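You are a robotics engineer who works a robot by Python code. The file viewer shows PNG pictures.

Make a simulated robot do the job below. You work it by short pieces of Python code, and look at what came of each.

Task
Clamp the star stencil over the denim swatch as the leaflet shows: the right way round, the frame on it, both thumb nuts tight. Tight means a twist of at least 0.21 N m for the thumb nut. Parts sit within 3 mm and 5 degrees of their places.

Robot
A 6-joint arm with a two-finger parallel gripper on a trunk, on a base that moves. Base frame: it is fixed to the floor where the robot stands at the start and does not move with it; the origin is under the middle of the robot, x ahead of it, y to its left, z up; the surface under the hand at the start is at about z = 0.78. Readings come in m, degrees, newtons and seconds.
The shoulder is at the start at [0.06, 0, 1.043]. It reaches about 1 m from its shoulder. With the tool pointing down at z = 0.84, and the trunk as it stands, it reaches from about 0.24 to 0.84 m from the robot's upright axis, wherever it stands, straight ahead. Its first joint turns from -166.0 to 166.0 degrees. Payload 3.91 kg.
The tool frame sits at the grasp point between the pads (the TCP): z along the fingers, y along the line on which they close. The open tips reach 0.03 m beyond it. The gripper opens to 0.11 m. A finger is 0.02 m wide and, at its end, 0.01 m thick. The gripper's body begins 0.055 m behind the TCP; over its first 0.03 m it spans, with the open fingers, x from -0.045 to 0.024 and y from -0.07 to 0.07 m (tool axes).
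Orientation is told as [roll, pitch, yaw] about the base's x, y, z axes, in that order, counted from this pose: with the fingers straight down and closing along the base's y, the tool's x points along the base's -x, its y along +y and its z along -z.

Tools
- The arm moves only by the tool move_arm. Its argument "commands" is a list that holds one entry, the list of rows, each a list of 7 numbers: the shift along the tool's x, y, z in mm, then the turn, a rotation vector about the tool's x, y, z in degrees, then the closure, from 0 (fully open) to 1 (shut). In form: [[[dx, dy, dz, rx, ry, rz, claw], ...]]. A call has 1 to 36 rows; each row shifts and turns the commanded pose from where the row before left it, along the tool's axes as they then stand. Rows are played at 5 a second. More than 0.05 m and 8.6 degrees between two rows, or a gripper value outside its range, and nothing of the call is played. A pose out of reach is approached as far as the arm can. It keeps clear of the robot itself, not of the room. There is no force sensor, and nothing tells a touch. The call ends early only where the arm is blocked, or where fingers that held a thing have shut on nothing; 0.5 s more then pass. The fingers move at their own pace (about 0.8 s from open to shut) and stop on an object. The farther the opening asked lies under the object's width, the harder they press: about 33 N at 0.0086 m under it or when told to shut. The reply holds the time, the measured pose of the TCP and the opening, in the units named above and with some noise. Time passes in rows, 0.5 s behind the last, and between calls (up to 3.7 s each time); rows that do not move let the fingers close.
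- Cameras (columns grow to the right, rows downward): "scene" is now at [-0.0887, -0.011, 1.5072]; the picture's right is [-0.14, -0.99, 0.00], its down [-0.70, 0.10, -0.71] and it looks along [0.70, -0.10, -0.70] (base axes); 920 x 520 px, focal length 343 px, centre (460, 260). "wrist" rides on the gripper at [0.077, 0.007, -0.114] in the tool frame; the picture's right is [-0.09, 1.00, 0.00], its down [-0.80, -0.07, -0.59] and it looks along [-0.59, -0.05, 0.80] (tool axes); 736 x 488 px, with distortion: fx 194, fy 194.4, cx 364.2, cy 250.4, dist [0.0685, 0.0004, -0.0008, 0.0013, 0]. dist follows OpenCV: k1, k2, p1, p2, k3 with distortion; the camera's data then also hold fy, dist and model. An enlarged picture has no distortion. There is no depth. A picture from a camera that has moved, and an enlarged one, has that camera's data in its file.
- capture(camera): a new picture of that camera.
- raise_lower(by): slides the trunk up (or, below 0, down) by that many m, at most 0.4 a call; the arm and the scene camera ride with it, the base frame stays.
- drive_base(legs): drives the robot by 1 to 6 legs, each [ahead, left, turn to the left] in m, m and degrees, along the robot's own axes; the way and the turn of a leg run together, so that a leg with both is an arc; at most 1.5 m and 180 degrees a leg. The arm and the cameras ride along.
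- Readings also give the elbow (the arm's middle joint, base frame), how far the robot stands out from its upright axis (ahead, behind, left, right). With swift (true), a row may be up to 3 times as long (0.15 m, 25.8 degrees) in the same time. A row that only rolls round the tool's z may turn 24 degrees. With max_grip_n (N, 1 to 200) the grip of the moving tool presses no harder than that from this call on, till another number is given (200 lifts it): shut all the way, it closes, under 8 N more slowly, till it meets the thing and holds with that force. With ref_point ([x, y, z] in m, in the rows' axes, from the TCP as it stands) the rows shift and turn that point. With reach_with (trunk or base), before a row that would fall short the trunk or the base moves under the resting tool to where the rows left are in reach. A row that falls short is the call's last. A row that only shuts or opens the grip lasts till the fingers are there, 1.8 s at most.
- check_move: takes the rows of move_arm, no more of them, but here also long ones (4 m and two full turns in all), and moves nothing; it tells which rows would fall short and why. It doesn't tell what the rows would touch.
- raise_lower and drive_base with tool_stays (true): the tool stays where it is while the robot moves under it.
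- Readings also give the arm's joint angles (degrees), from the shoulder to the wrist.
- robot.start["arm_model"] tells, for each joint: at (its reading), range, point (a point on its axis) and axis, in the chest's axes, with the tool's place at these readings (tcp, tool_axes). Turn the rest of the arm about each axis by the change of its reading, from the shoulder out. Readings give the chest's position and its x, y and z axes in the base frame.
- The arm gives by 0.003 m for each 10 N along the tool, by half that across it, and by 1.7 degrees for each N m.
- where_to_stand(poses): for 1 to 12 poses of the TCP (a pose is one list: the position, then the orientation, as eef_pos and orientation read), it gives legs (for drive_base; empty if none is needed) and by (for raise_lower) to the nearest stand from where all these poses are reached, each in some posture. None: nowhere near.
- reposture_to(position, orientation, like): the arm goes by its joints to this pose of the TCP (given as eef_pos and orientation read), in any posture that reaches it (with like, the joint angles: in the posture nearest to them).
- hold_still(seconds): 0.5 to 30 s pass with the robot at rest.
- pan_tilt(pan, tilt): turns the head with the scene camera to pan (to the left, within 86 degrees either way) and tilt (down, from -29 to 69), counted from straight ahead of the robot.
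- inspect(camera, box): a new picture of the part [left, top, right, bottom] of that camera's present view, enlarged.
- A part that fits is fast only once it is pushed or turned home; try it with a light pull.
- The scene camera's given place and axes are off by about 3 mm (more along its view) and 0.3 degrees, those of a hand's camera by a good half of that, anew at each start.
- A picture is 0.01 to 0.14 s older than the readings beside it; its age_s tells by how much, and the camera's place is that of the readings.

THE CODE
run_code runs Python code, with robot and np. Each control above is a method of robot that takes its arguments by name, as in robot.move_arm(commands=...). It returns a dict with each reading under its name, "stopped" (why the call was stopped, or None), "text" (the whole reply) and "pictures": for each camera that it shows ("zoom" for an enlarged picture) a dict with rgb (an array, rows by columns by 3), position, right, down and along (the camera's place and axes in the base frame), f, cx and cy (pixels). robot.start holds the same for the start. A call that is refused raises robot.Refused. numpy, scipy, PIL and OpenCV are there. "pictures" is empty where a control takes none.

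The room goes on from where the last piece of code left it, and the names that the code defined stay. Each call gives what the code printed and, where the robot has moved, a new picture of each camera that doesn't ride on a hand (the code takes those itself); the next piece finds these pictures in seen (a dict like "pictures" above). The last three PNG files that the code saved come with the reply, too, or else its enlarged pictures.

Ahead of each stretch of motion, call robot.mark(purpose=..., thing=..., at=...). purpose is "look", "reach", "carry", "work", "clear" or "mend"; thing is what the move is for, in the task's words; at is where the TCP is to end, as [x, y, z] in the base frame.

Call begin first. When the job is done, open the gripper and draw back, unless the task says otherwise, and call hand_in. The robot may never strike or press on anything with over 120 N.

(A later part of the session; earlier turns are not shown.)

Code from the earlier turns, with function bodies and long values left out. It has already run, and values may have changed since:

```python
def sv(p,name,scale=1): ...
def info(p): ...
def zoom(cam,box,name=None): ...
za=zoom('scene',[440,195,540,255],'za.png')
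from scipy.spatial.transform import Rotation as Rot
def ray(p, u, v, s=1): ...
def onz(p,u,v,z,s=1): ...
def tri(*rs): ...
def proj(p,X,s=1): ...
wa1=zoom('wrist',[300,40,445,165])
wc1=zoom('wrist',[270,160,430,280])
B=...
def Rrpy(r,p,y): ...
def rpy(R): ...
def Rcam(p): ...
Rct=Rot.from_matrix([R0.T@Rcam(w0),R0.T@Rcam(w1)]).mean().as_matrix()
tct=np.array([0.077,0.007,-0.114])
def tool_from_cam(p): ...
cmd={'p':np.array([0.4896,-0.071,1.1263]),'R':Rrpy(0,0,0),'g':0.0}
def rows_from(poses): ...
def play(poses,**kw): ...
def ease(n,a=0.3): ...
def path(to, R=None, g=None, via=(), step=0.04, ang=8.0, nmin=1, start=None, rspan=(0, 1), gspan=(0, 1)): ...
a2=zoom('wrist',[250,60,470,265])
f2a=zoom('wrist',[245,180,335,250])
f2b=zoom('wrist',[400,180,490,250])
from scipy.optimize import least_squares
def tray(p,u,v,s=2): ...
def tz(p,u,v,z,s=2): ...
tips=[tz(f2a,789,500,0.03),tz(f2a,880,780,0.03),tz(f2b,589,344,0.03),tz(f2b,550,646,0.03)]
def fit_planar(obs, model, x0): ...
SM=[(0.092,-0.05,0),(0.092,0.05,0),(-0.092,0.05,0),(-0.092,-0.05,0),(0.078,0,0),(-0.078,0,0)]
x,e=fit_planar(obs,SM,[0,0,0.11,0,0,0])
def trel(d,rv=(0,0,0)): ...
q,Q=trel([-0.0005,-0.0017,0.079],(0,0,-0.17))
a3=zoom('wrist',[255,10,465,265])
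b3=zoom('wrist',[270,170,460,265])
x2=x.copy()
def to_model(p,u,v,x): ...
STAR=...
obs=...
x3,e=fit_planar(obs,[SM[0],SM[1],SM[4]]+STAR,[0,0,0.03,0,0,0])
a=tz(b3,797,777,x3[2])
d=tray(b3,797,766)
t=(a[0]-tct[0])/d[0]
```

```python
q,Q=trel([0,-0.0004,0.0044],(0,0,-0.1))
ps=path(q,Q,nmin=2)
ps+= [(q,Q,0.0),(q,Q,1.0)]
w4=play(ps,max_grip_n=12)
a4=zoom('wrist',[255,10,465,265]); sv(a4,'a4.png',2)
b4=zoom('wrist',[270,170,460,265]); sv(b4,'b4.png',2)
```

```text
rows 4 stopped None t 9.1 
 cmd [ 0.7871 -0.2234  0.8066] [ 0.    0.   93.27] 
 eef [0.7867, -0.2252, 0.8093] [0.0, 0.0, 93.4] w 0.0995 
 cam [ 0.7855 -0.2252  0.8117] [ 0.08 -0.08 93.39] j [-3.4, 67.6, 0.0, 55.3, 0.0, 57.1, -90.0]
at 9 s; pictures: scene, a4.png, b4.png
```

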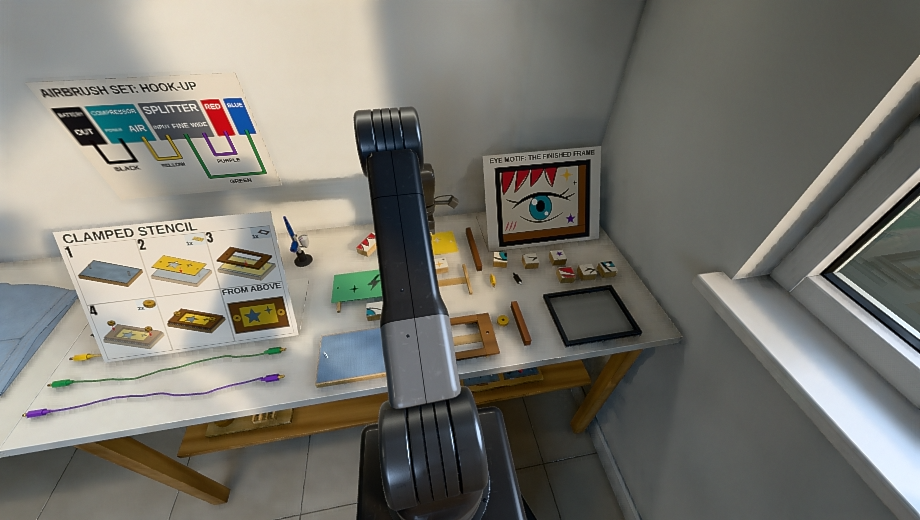

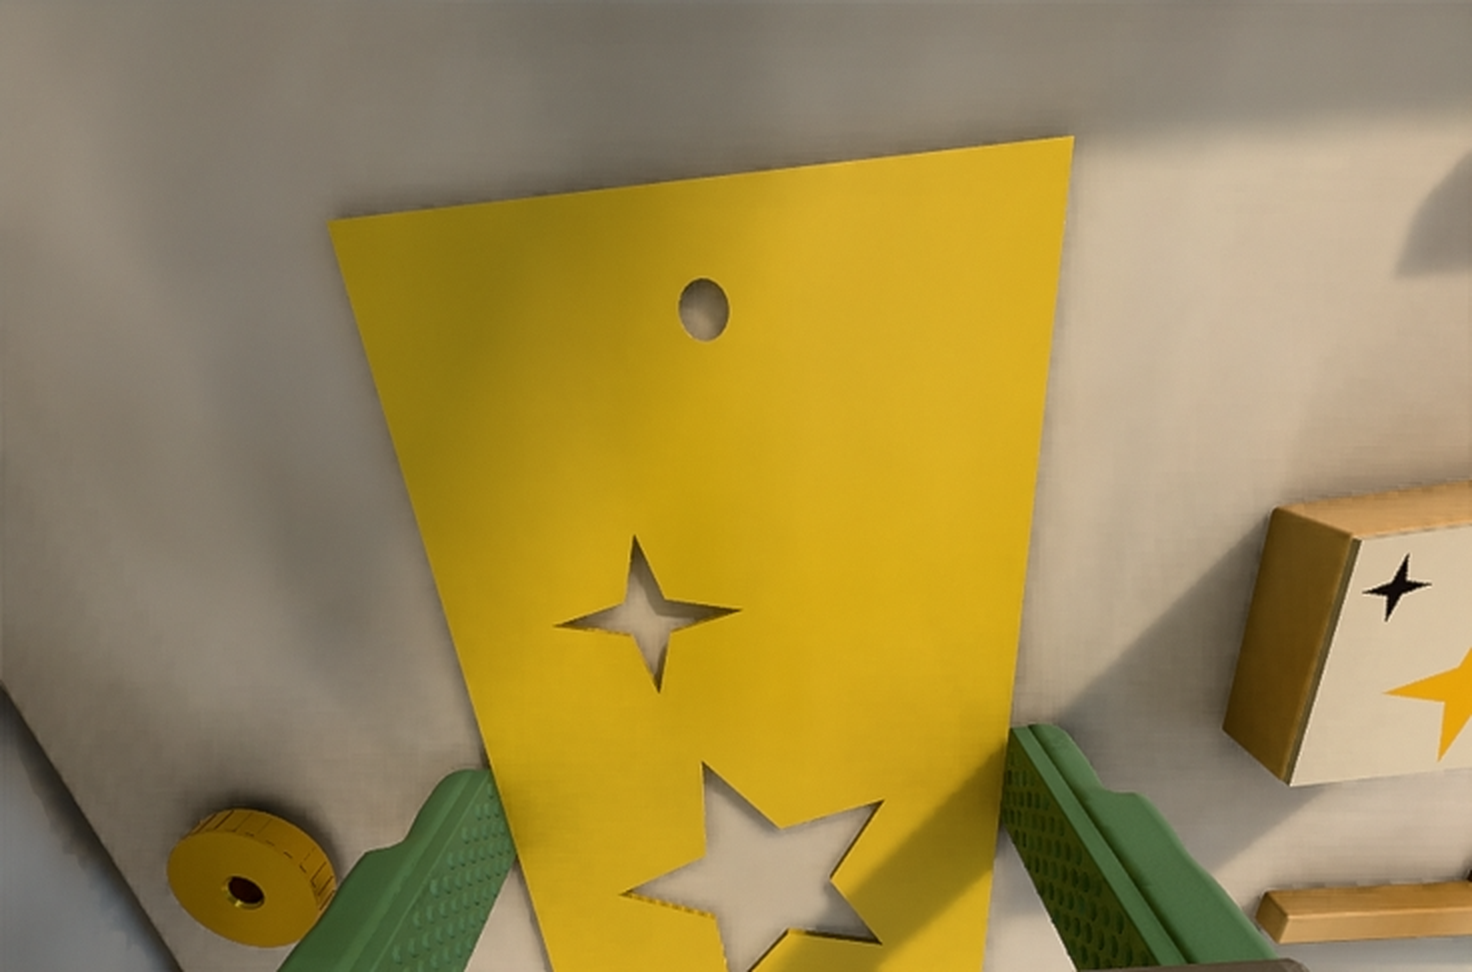

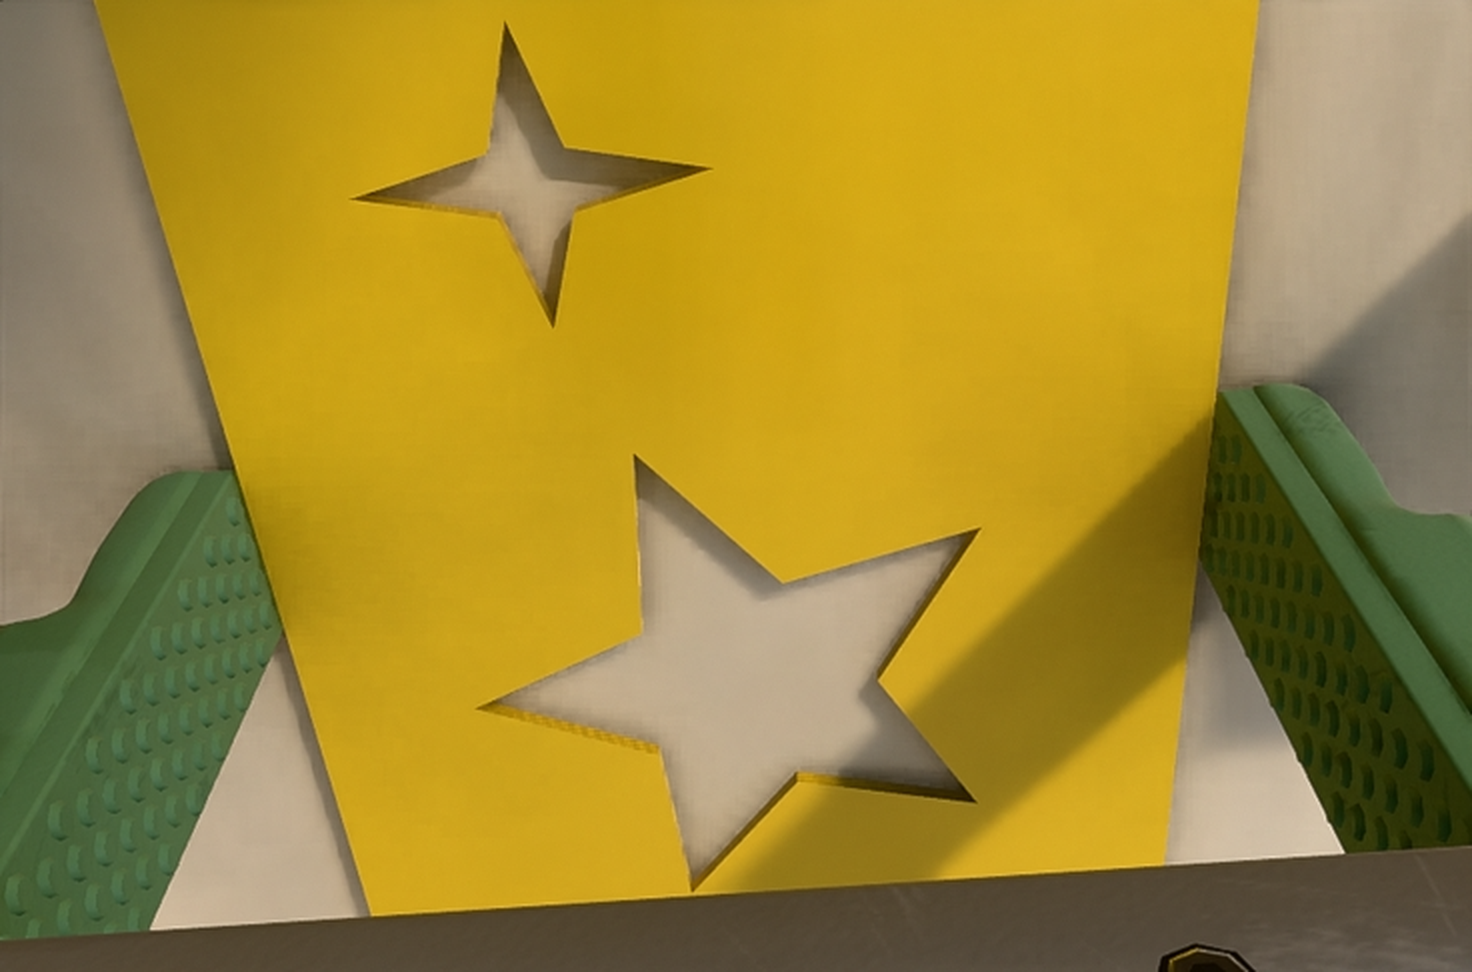

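```python
obs=[(a4,327,221),(a4,1075,135),(a4,704,309.5)]+[(b4,*uv) for uv in [(505,20),(713,168),(553,329),(349,199),(634,453),(982,528),(977,803),(692,892),(475,708)]]
x4,e=fit_planar(obs,[SM[0],SM[1],SM[4]]+STAR,[0,0,0.03,0,0,0]); print(x4[:3],np.degrees(x4[3:]),e)
for z in (0.030,0.031,0.032):
    print(z,tz(b3,190,473,z),tz(b3,1271,386,z),tz(b3,155,475,z),tz(b4,201,471,z),tz(b3,1305,382,z),tz(b4,1253,386,z))
```

```text
[ 0.0006 -0.0005  0.0297] [-0.2835  0.0039  0.2947] 0.1427297926542212
0.03 [ 0.0106 -0.0555  0.03  ] [0.0104 0.0551 0.03  ] [ 0.0107 -0.0592  0.03  ] [ 0.0107 -0.0543  0.03  ] [0.0105 0.0584 0.03  ] [0.0106 0.0533 0.03  ]
0.031 [ 0.0101 -0.0559  0.031 ] [0.01   0.0554 0.031 ] [ 0.0102 -0.0596  0.031 ] [ 0.0102 -0.0547  0.031 ] [0.0101 0.0588 0.031 ] [0.0101 0.0536 0.031 ]
0.032 [ 0.0097 -0.0563  0.032 ] [0.0095 0.0558 0.032 ] [ 0.0098 -0.0601  0.032 ] [ 0.0098 -0.0551  0.032 ] [0.0096 0.0591 0.032 ] [0.0097 0.0539 0.032 ]
at 9 s; pictures: none, as the robot has not moved
```

```python
TIP=np.array([0.0,-0.0003,0.0317])
robot.mark(purpose='carry',thing='star stencil',at=[0.425,-0.05,0.826])
w5=play(path(cmd['p']+[-0.004,0,0.04],via=[cmd['p']+[0,0,0.025]],step=0.013))
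a5=zoom('wrist',[255,10,465,265]); sv(a5,'a5.png',2)
b5=zoom('wrist',[270,170,460,265]); sv(b5,'b5.png',2)
```

```text
rows 4 stopped None t 10.3 
 cmd [ 0.7831 -0.2234  0.8466] [ 0.    0.   93.27] 
 eef [0.7827, -0.2247, 0.8469] [0.1, 0.0, 93.4] w 0.0996 
 cam [ 0.7817 -0.2246  0.8498] [ 0.07 -0.04 93.36] j [-3.5, 63.6, 0.0, 56.7, 0.0, 59.6, -89.9]
at 10 s; pictures: scene, a5.png, b5.png
```

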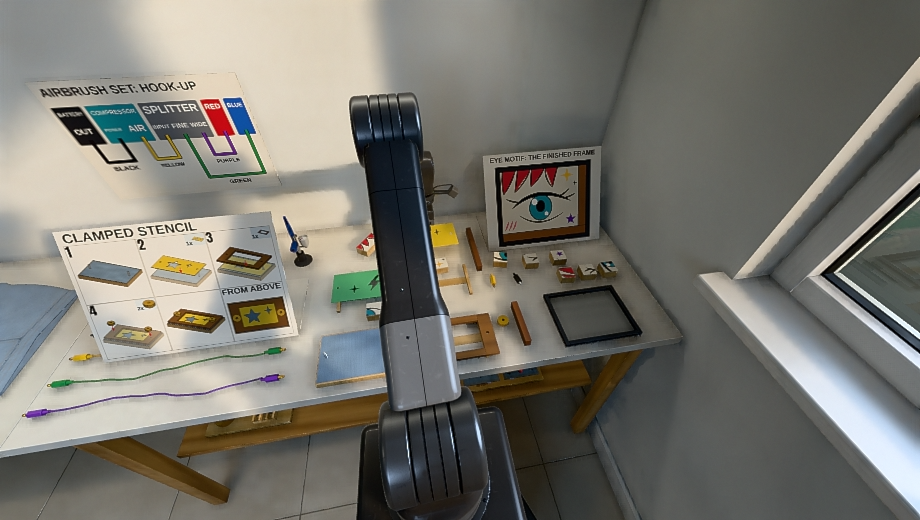

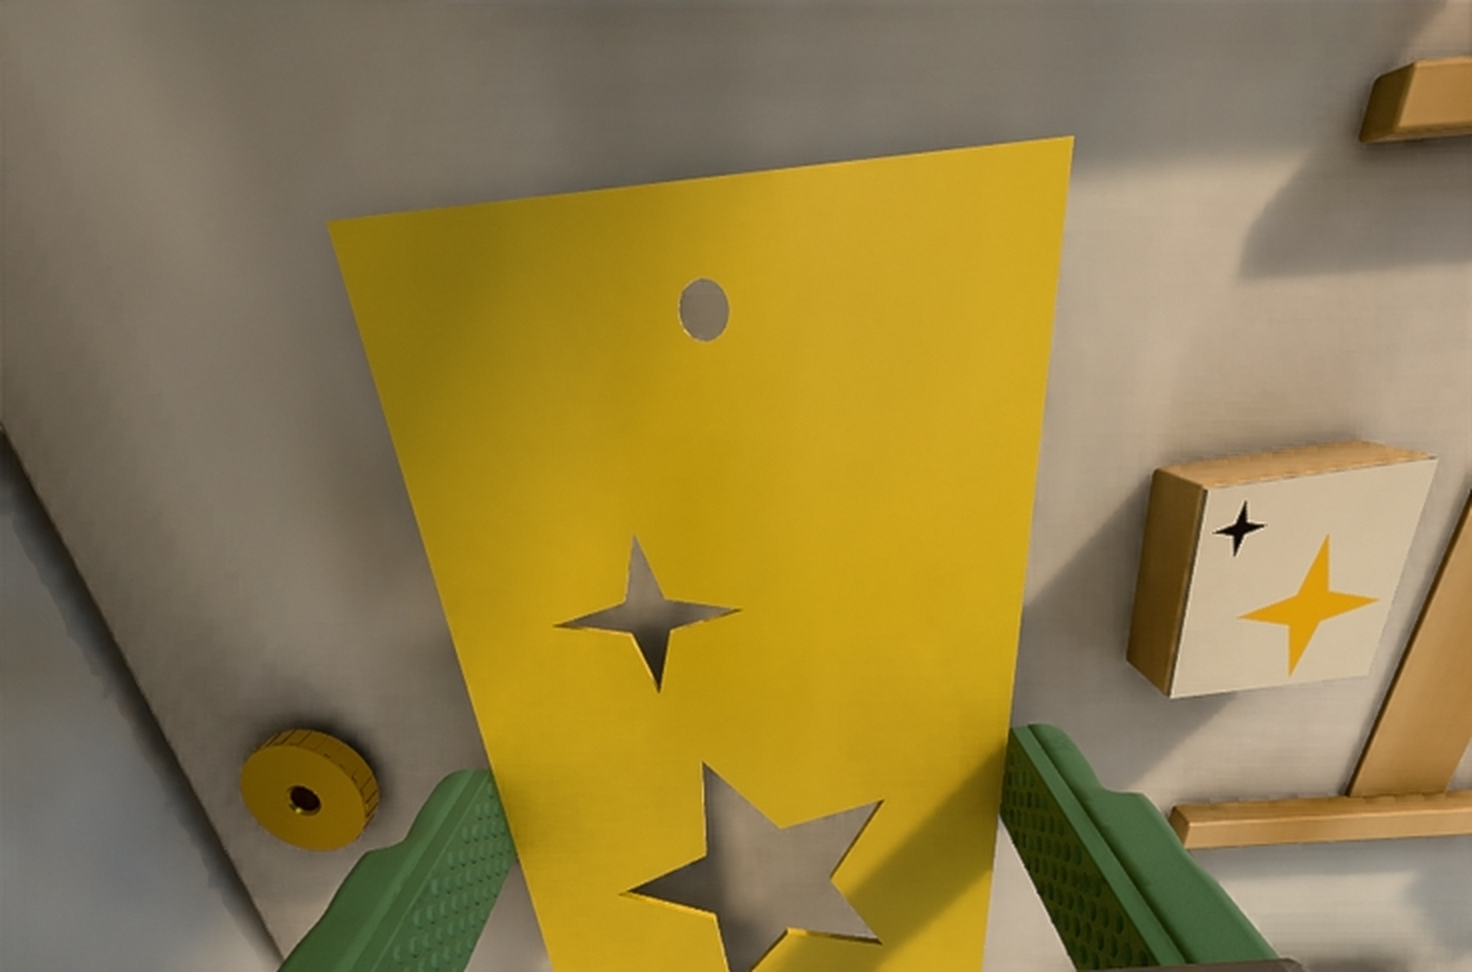

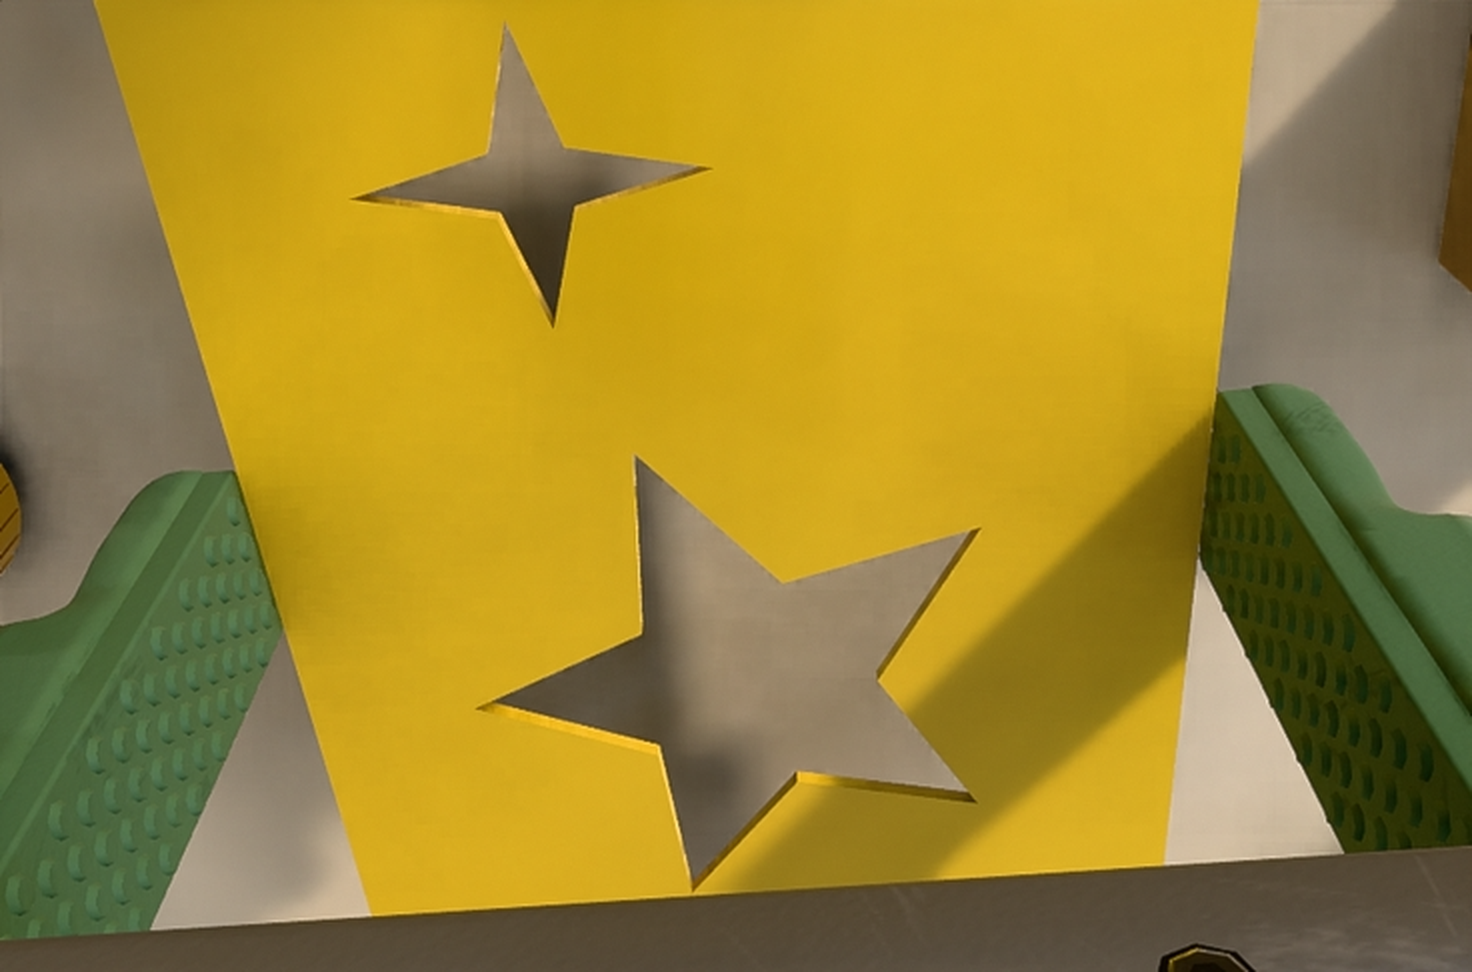

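```python
w6=play(path([0.497,-0.085,0.872],Rrpy(0,0,92.1),via=[[0.72,-0.195,0.885]],step=0.035))
sv(w6,'w6.png',2)
SL=np.array([0.4226,0.0281,0.819]); SR=np.array([0.4274,-0.1279,0.819])
def zat(w,X,hw=45,name=None,cam='wrist'):
    u,v=proj(w,X); H,W=w['rgb'].shape[:2]; hh=hw*H/W
    u=np.clip(u,hw,W-hw); v=np.clip(v,hh,H-hh)
    p=zoom(cam,[int(u-hw),int(v-hh),int(u+hw),int(v+hh)])
    if name: sv(p,name,2)
    return p
c6=zat(w6,SR,60,'c6.png'); d6=zat(w6,SL,60,'d6.png')
```

```text
rows 12 stopped None t 13.7 
 cmd [ 0.497 -0.085  0.872] [ 0.   0.  92.1] 
 eef [0.4973, -0.087, 0.8721] [0.4, 0.0, 92.4] w 0.0996 
 cam [ 0.4949 -0.0864  0.8741] [ 0.5  -0.04 92.38] j [-26.8, 38.8, 0.0, 109.3, 0.2, 32.3, -65.8]
at 14 s; pictures: scene, w6.png, c6.png, d6.png
```

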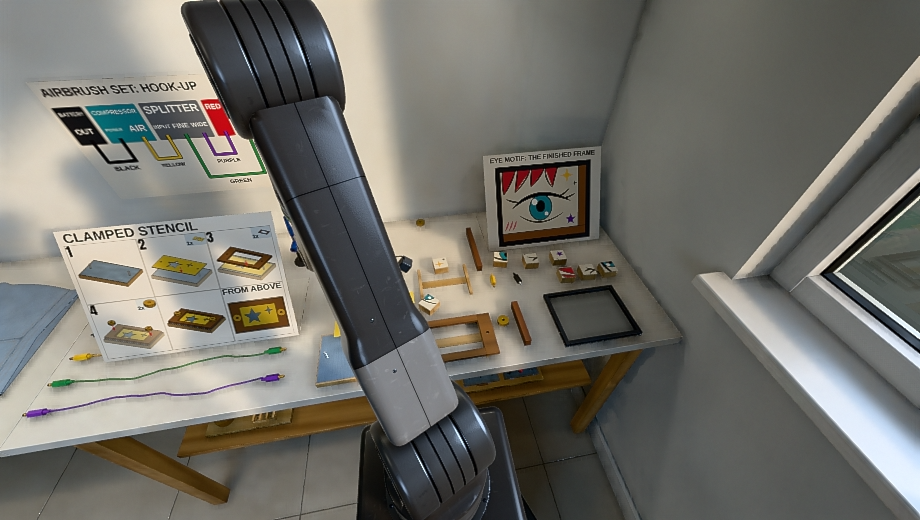

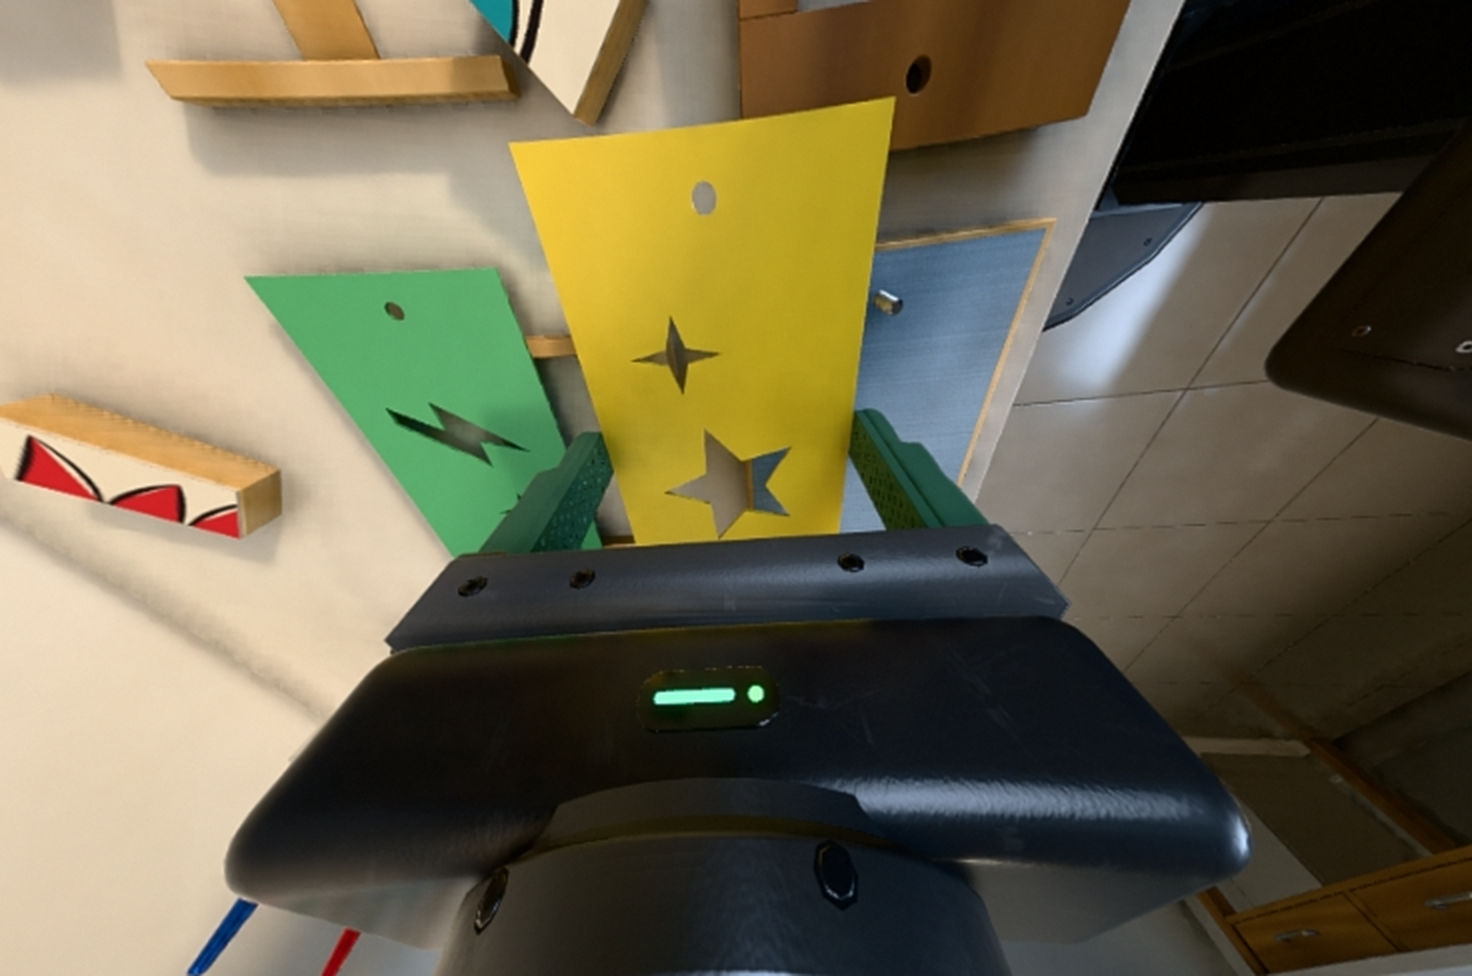

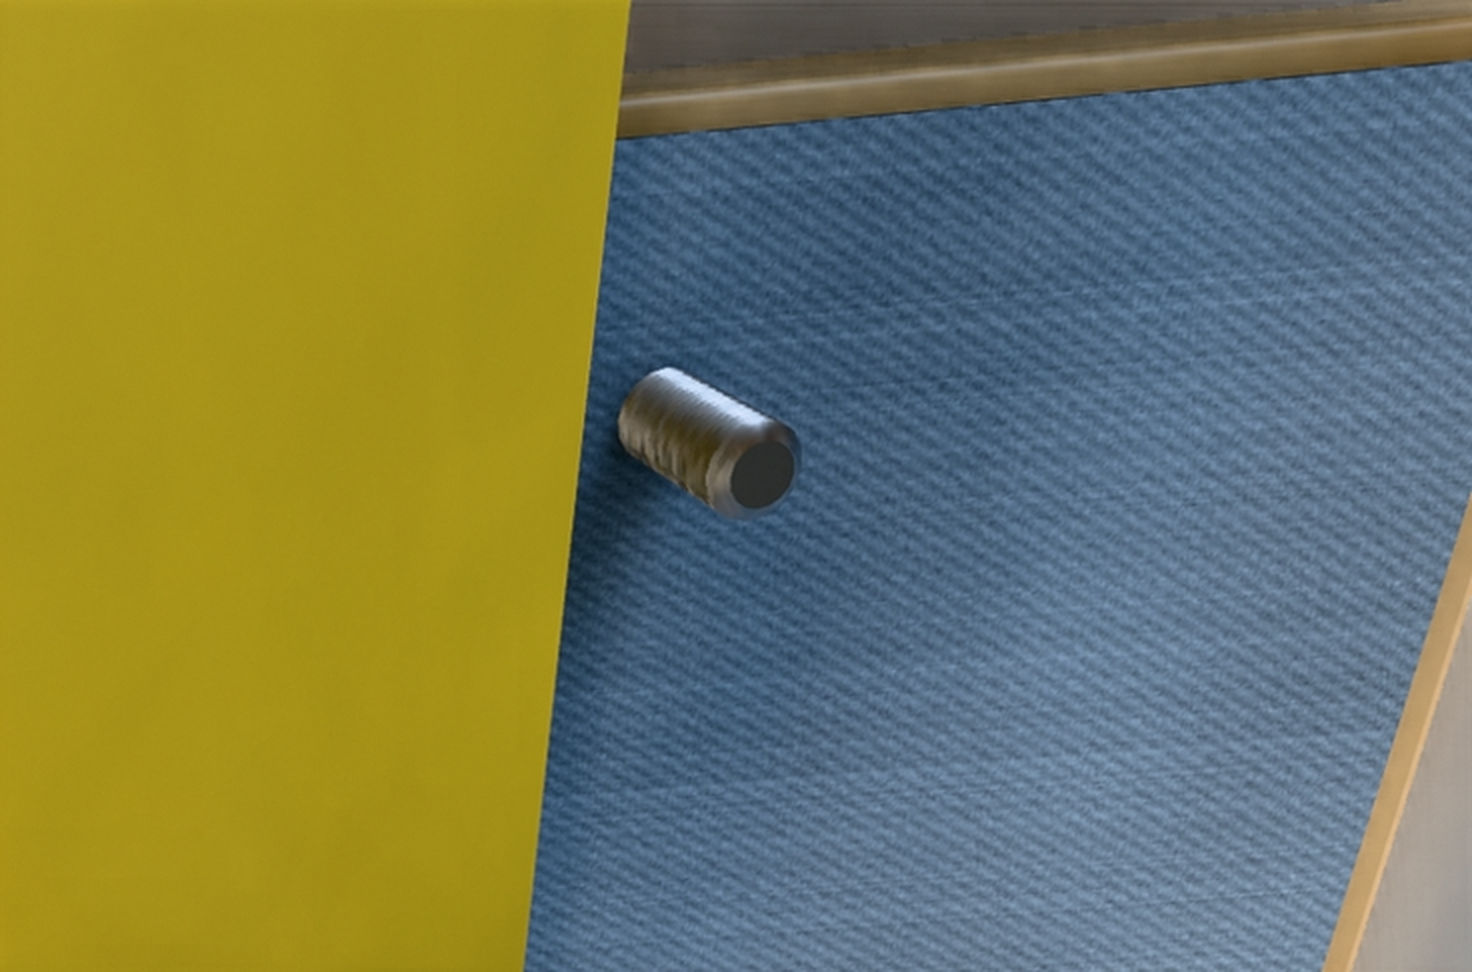

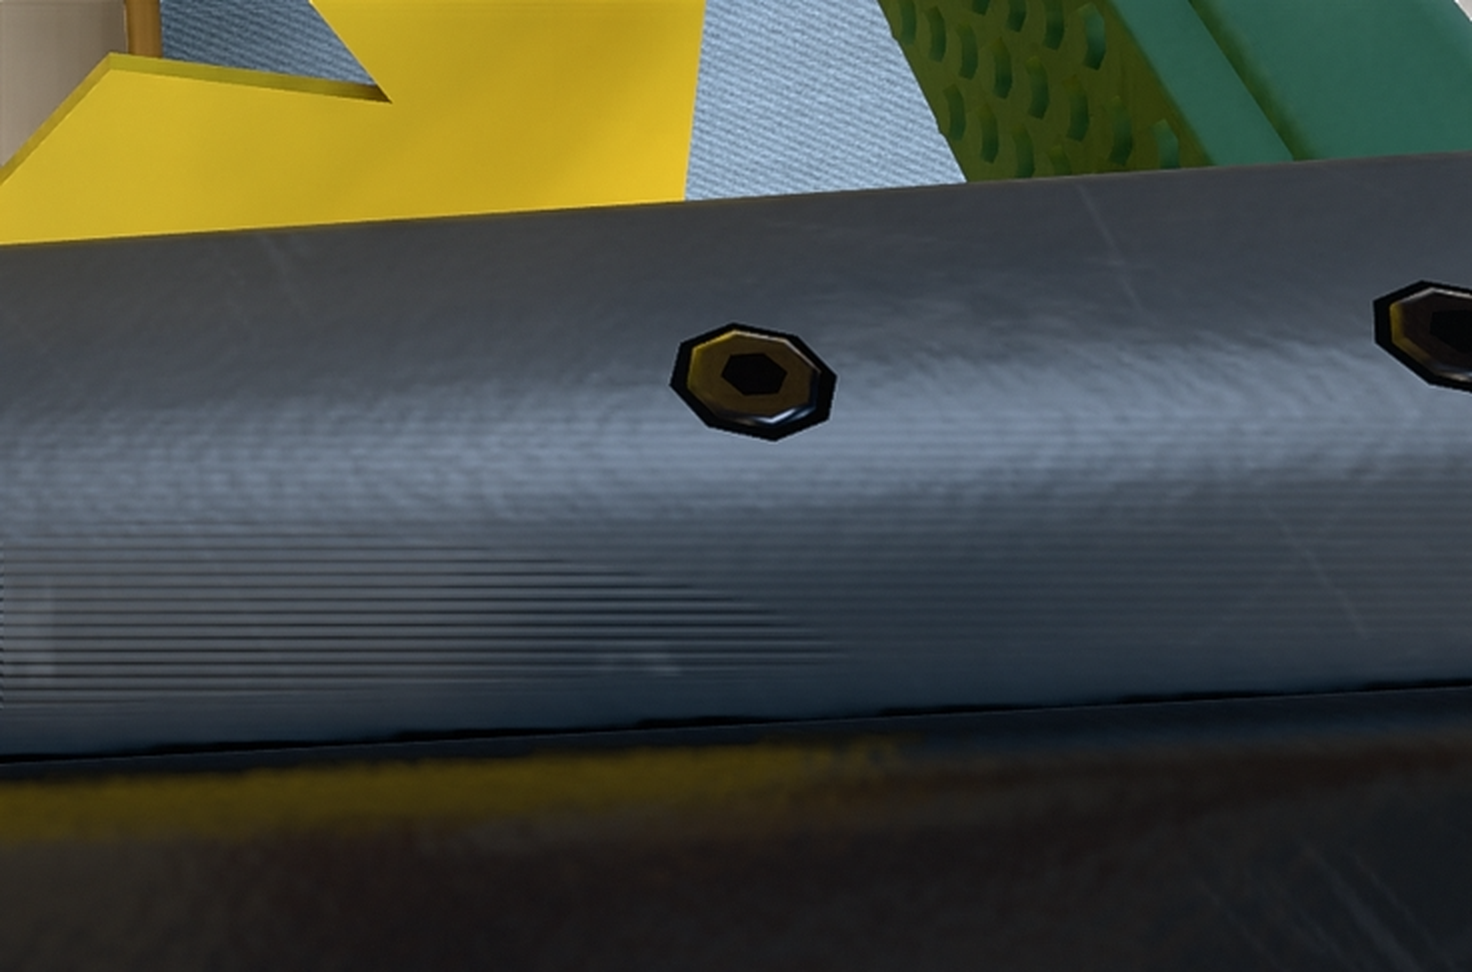

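```python
e6=zoom('wrist',[360,95,560,270]); sv(e6,'e6.png',2)
print(tri(ray(c6,762,475,2),ray(wa1,379,577,2)))
# board model from the overhead view, scaled by the 156 mm stud spacing
for zs,zd_ in [(0.8146,0.7925),(0.819,0.797)]:
    a=onz(wa1,1123,467,zs,2); b=onz(wa1,379,577,zs,2); print(a,b,np.linalg.norm(a-b),np.degrees(np.arctan2(b[0]-a[0],a[1]-b[1])))
    c=[onz(wa1,*B[k][1],zd_,2) for k in ['den nearL','den farL','den farR','den nearR']]
    print(np.array(c),np.mean(c,0),(a+b)/2,[round(np.linalg.norm(c[i]-c[(i+1)%4]),4) for i in range(4)],[np.degrees(np.arctan2(c[j][0]-c[i][0],c[i][1]-c[j][1])) for i,j in [(0,3),(1,2)]])
```

```text
(array([ 0.4274, -0.1277,  0.8185]), [0.85, 0.85])
[0.423  0.0279 0.8146] [ 0.4281 -0.1276  0.8146] 0.15561713112414532 1.8956552860819602
[[ 0.3637  0.0434  0.7925]
 [ 0.4822  0.0478  0.7925]
 [ 0.4881 -0.1434  0.7925]
 [ 0.3697 -0.147   0.7925]] [ 0.4259 -0.0498  0.7925] [ 0.4255 -0.0499  0.8146] [np.float64(0.1186), np.float64(0.1913), np.float64(0.1184), np.float64(0.1905)] [np.float64(1.8187909964385263), np.float64(1.7612235209197242)]
[0.4228 0.0269 0.819 ] [ 0.4279 -0.127   0.819 ] 0.15400755101848895 1.8956552860819664
[[ 0.3642  0.0423  0.797 ]
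 [ 0.4815  0.0467  0.797 ]
 [ 0.4873 -0.1426  0.797 ]
 [ 0.3702 -0.1462  0.797 ]] [ 0.4258 -0.0499  0.797 ] [ 0.4254 -0.05    0.819 ] [np.float64(0.1174), np.float64(0.1894), np.float64(0.1172), np.float64(0.1885)] [np.float64(1.8187909964385363), np.float64(1.761223520919737)]
at 14 s; pictures: e6.png
```

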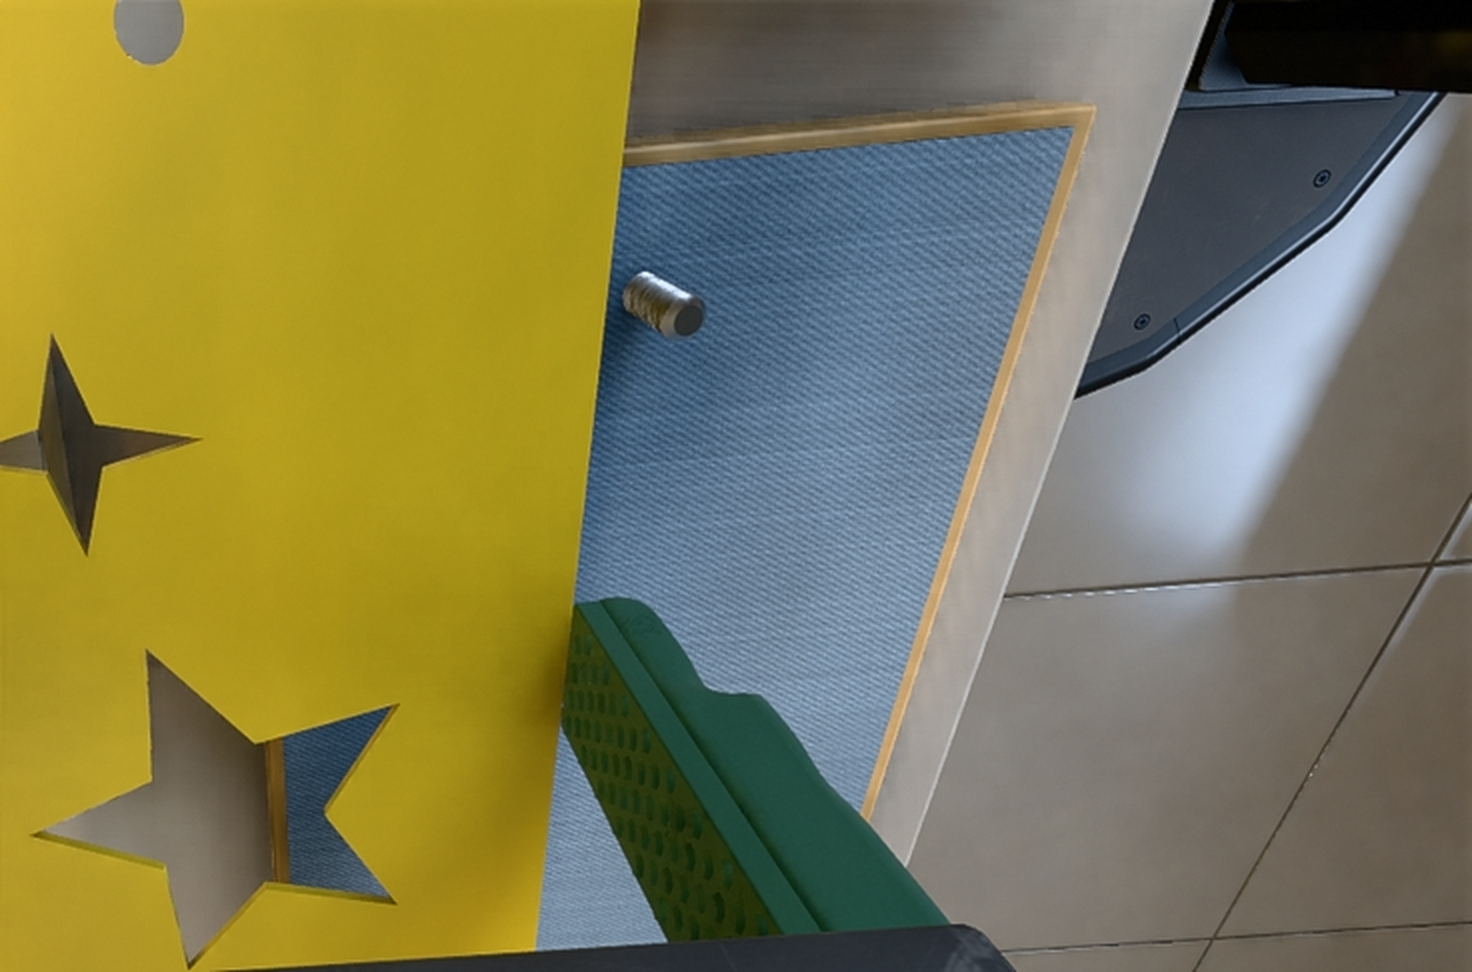

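```python
from scipy.ndimage import map_coordinates, gaussian_filter
def edge_pts(p,a,b,n=12,wd=4,ch=(-1,0,1),s=2):
    im=gaussian_filter(p['rgb'].astype(float)@np.array(ch,float),0.7)
    a=(np.array(a,float)+.5)/s-.5; b=(np.array(b,float)+.5)/s-.5
    t=(b-a)/np.linalg.norm(b-a); nn=np.array([-t[1],t[0]]); out=[]; ks=np.arange(-wd,wd+.01,0.1)
    for f in np.linspace(0.08,0.92,n):
        c=a+(b-a)*f
        pr=np.mean([map_coordinates(im,[(c+t*j)[1]+ks*nn[1],(c+t*j)[0]+ks*nn[0]],order=3) for j in (-2,-1,0,1,2)],0)
        g=np.abs(np.gradient(pr)); k=ks[np.argmax(g)]
        out.append(((c+k*nn)+.5)*s-.5)
    return out
def fit_mixed(pts,lines,x0,up=None,wup=3):
    # pts: (pic,u,v,model xyz); lines: (pic,[uv],axis,value,zplane)
    def res(x):
        R=Rot.from_rotvec(x[3:6]).as_matrix(); out=[]; o=R.T@(tct-x[:3])
        for p,u,v,m in pts:
            out+=list(np.cross(np.array(m)-o,R.T@tray(p,u,v))*2000)
        for p,uvs,ax,val,zp in lines:
            for u,v in uvs:
                d=R.T@tray(p,u,v); q=o+d*(zp-o[2])/d[2]; out.append((q[ax]-val)*1000)
        if up is not None: out+=list(np.degrees(np.cross(R[:,2],up))*wup)
        return out
    s=least_squares(res,x0); return s.x,np.abs(s.fun).max()
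def downvec(p): return tool_from_cam(p)[1].T@np.array([0,0,-1.])
lines=[(e6,edge_pts(e6,(1073,125),(861,815)),1,0.059,0),(e6,edge_pts(e6,(623,168),(1073,125)),0,0.095,0),(e6,edge_pts(e6,(283,740),(289,882),n=6),1,-0.059,0)]
for h in (0.018,0.019,0.020,0.021,0.022):
    xb,e=fit_mixed([(c6,762,475,(0.078,0,-h))],lines,[-0.03,0.07,0.08,0,0,0],up=downvec(w6),wup=1)
    print(h,xb[:3],np.degrees(xb[3:]),e)
print(np.degrees(downvec(w6)))
xb,e=fit_mixed([(c6,762,475,(0.078,0,-0.02))],lines,[-0.03,0.07,0.08,0,0,0],up=downvec(w6),wup=1)
tp,tR=tool_from_cam(w6); print('board centre',tp+tR@xb[:3],rpy(tR@Rot.from_rotvec(xb[3:]).as_matrix()))
print('stud base',to_model(c6,660,413,xb))
```

```text
0.018 [-0.0389  0.0685  0.0765] [1.5023 0.3065 0.466 ] 1.0041251872651054
0.019 [-0.0389  0.0685  0.0768] [1.1766 0.2245 0.4627] 0.6787450282191297
0.02 [-0.0389  0.0685  0.0772] [0.8541 0.1374 0.4628] 0.3566628305424083
0.021 [-0.0389  0.0685  0.0775] [0.5352 0.0455 0.466 ] 0.06171285286021844
0.022 [-0.0389  0.0685  0.0778] [ 0.2201 -0.0507  0.472 ] 0.27656830445196906
[ 0.0372 -0.4969 57.2936]
board centre [ 0.4242 -0.0504  0.7976] [-0.3575  0.1008 91.9177]
stud base [ 0.0781 -0.      0.    ]
at 14 s; pictures: none, as the robot has not moved
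```

```python
w7=play(path([0.4255,-0.0484,0.852],Rrpy(0,0,92.15),via=[[0.43,-0.05,0.872]],step=0.022))
c7=zoom('wrist',[312,72,392,126]); sv(c7,'c7.png',2)
e7=zoom('wrist',[230,30,480,275]); sv(e7,'e7.png',2)
sc=robot.capture(camera='scene')['pictures']['scene']
s7=zat(sc,SL,60,'s7.png',cam='scene')
```

```text
rows 5 stopped None t 15.2 
 cmd [ 0.4255 -0.0484  0.852 ] [ 0.    0.   92.15] 
 eef [0.425, -0.0499, 0.8517] [0.3, 0.1, 92.4] w 0.0996 
 cam [ 0.4232 -0.0494  0.8523] [ 0.33  0.04 92.41] j [-38.1, 38.9, 0.0, 118.3, 0.3, 23.0, -54.6]
at 15 s; pictures: scene, c7.png, e7.png, s7.png
```

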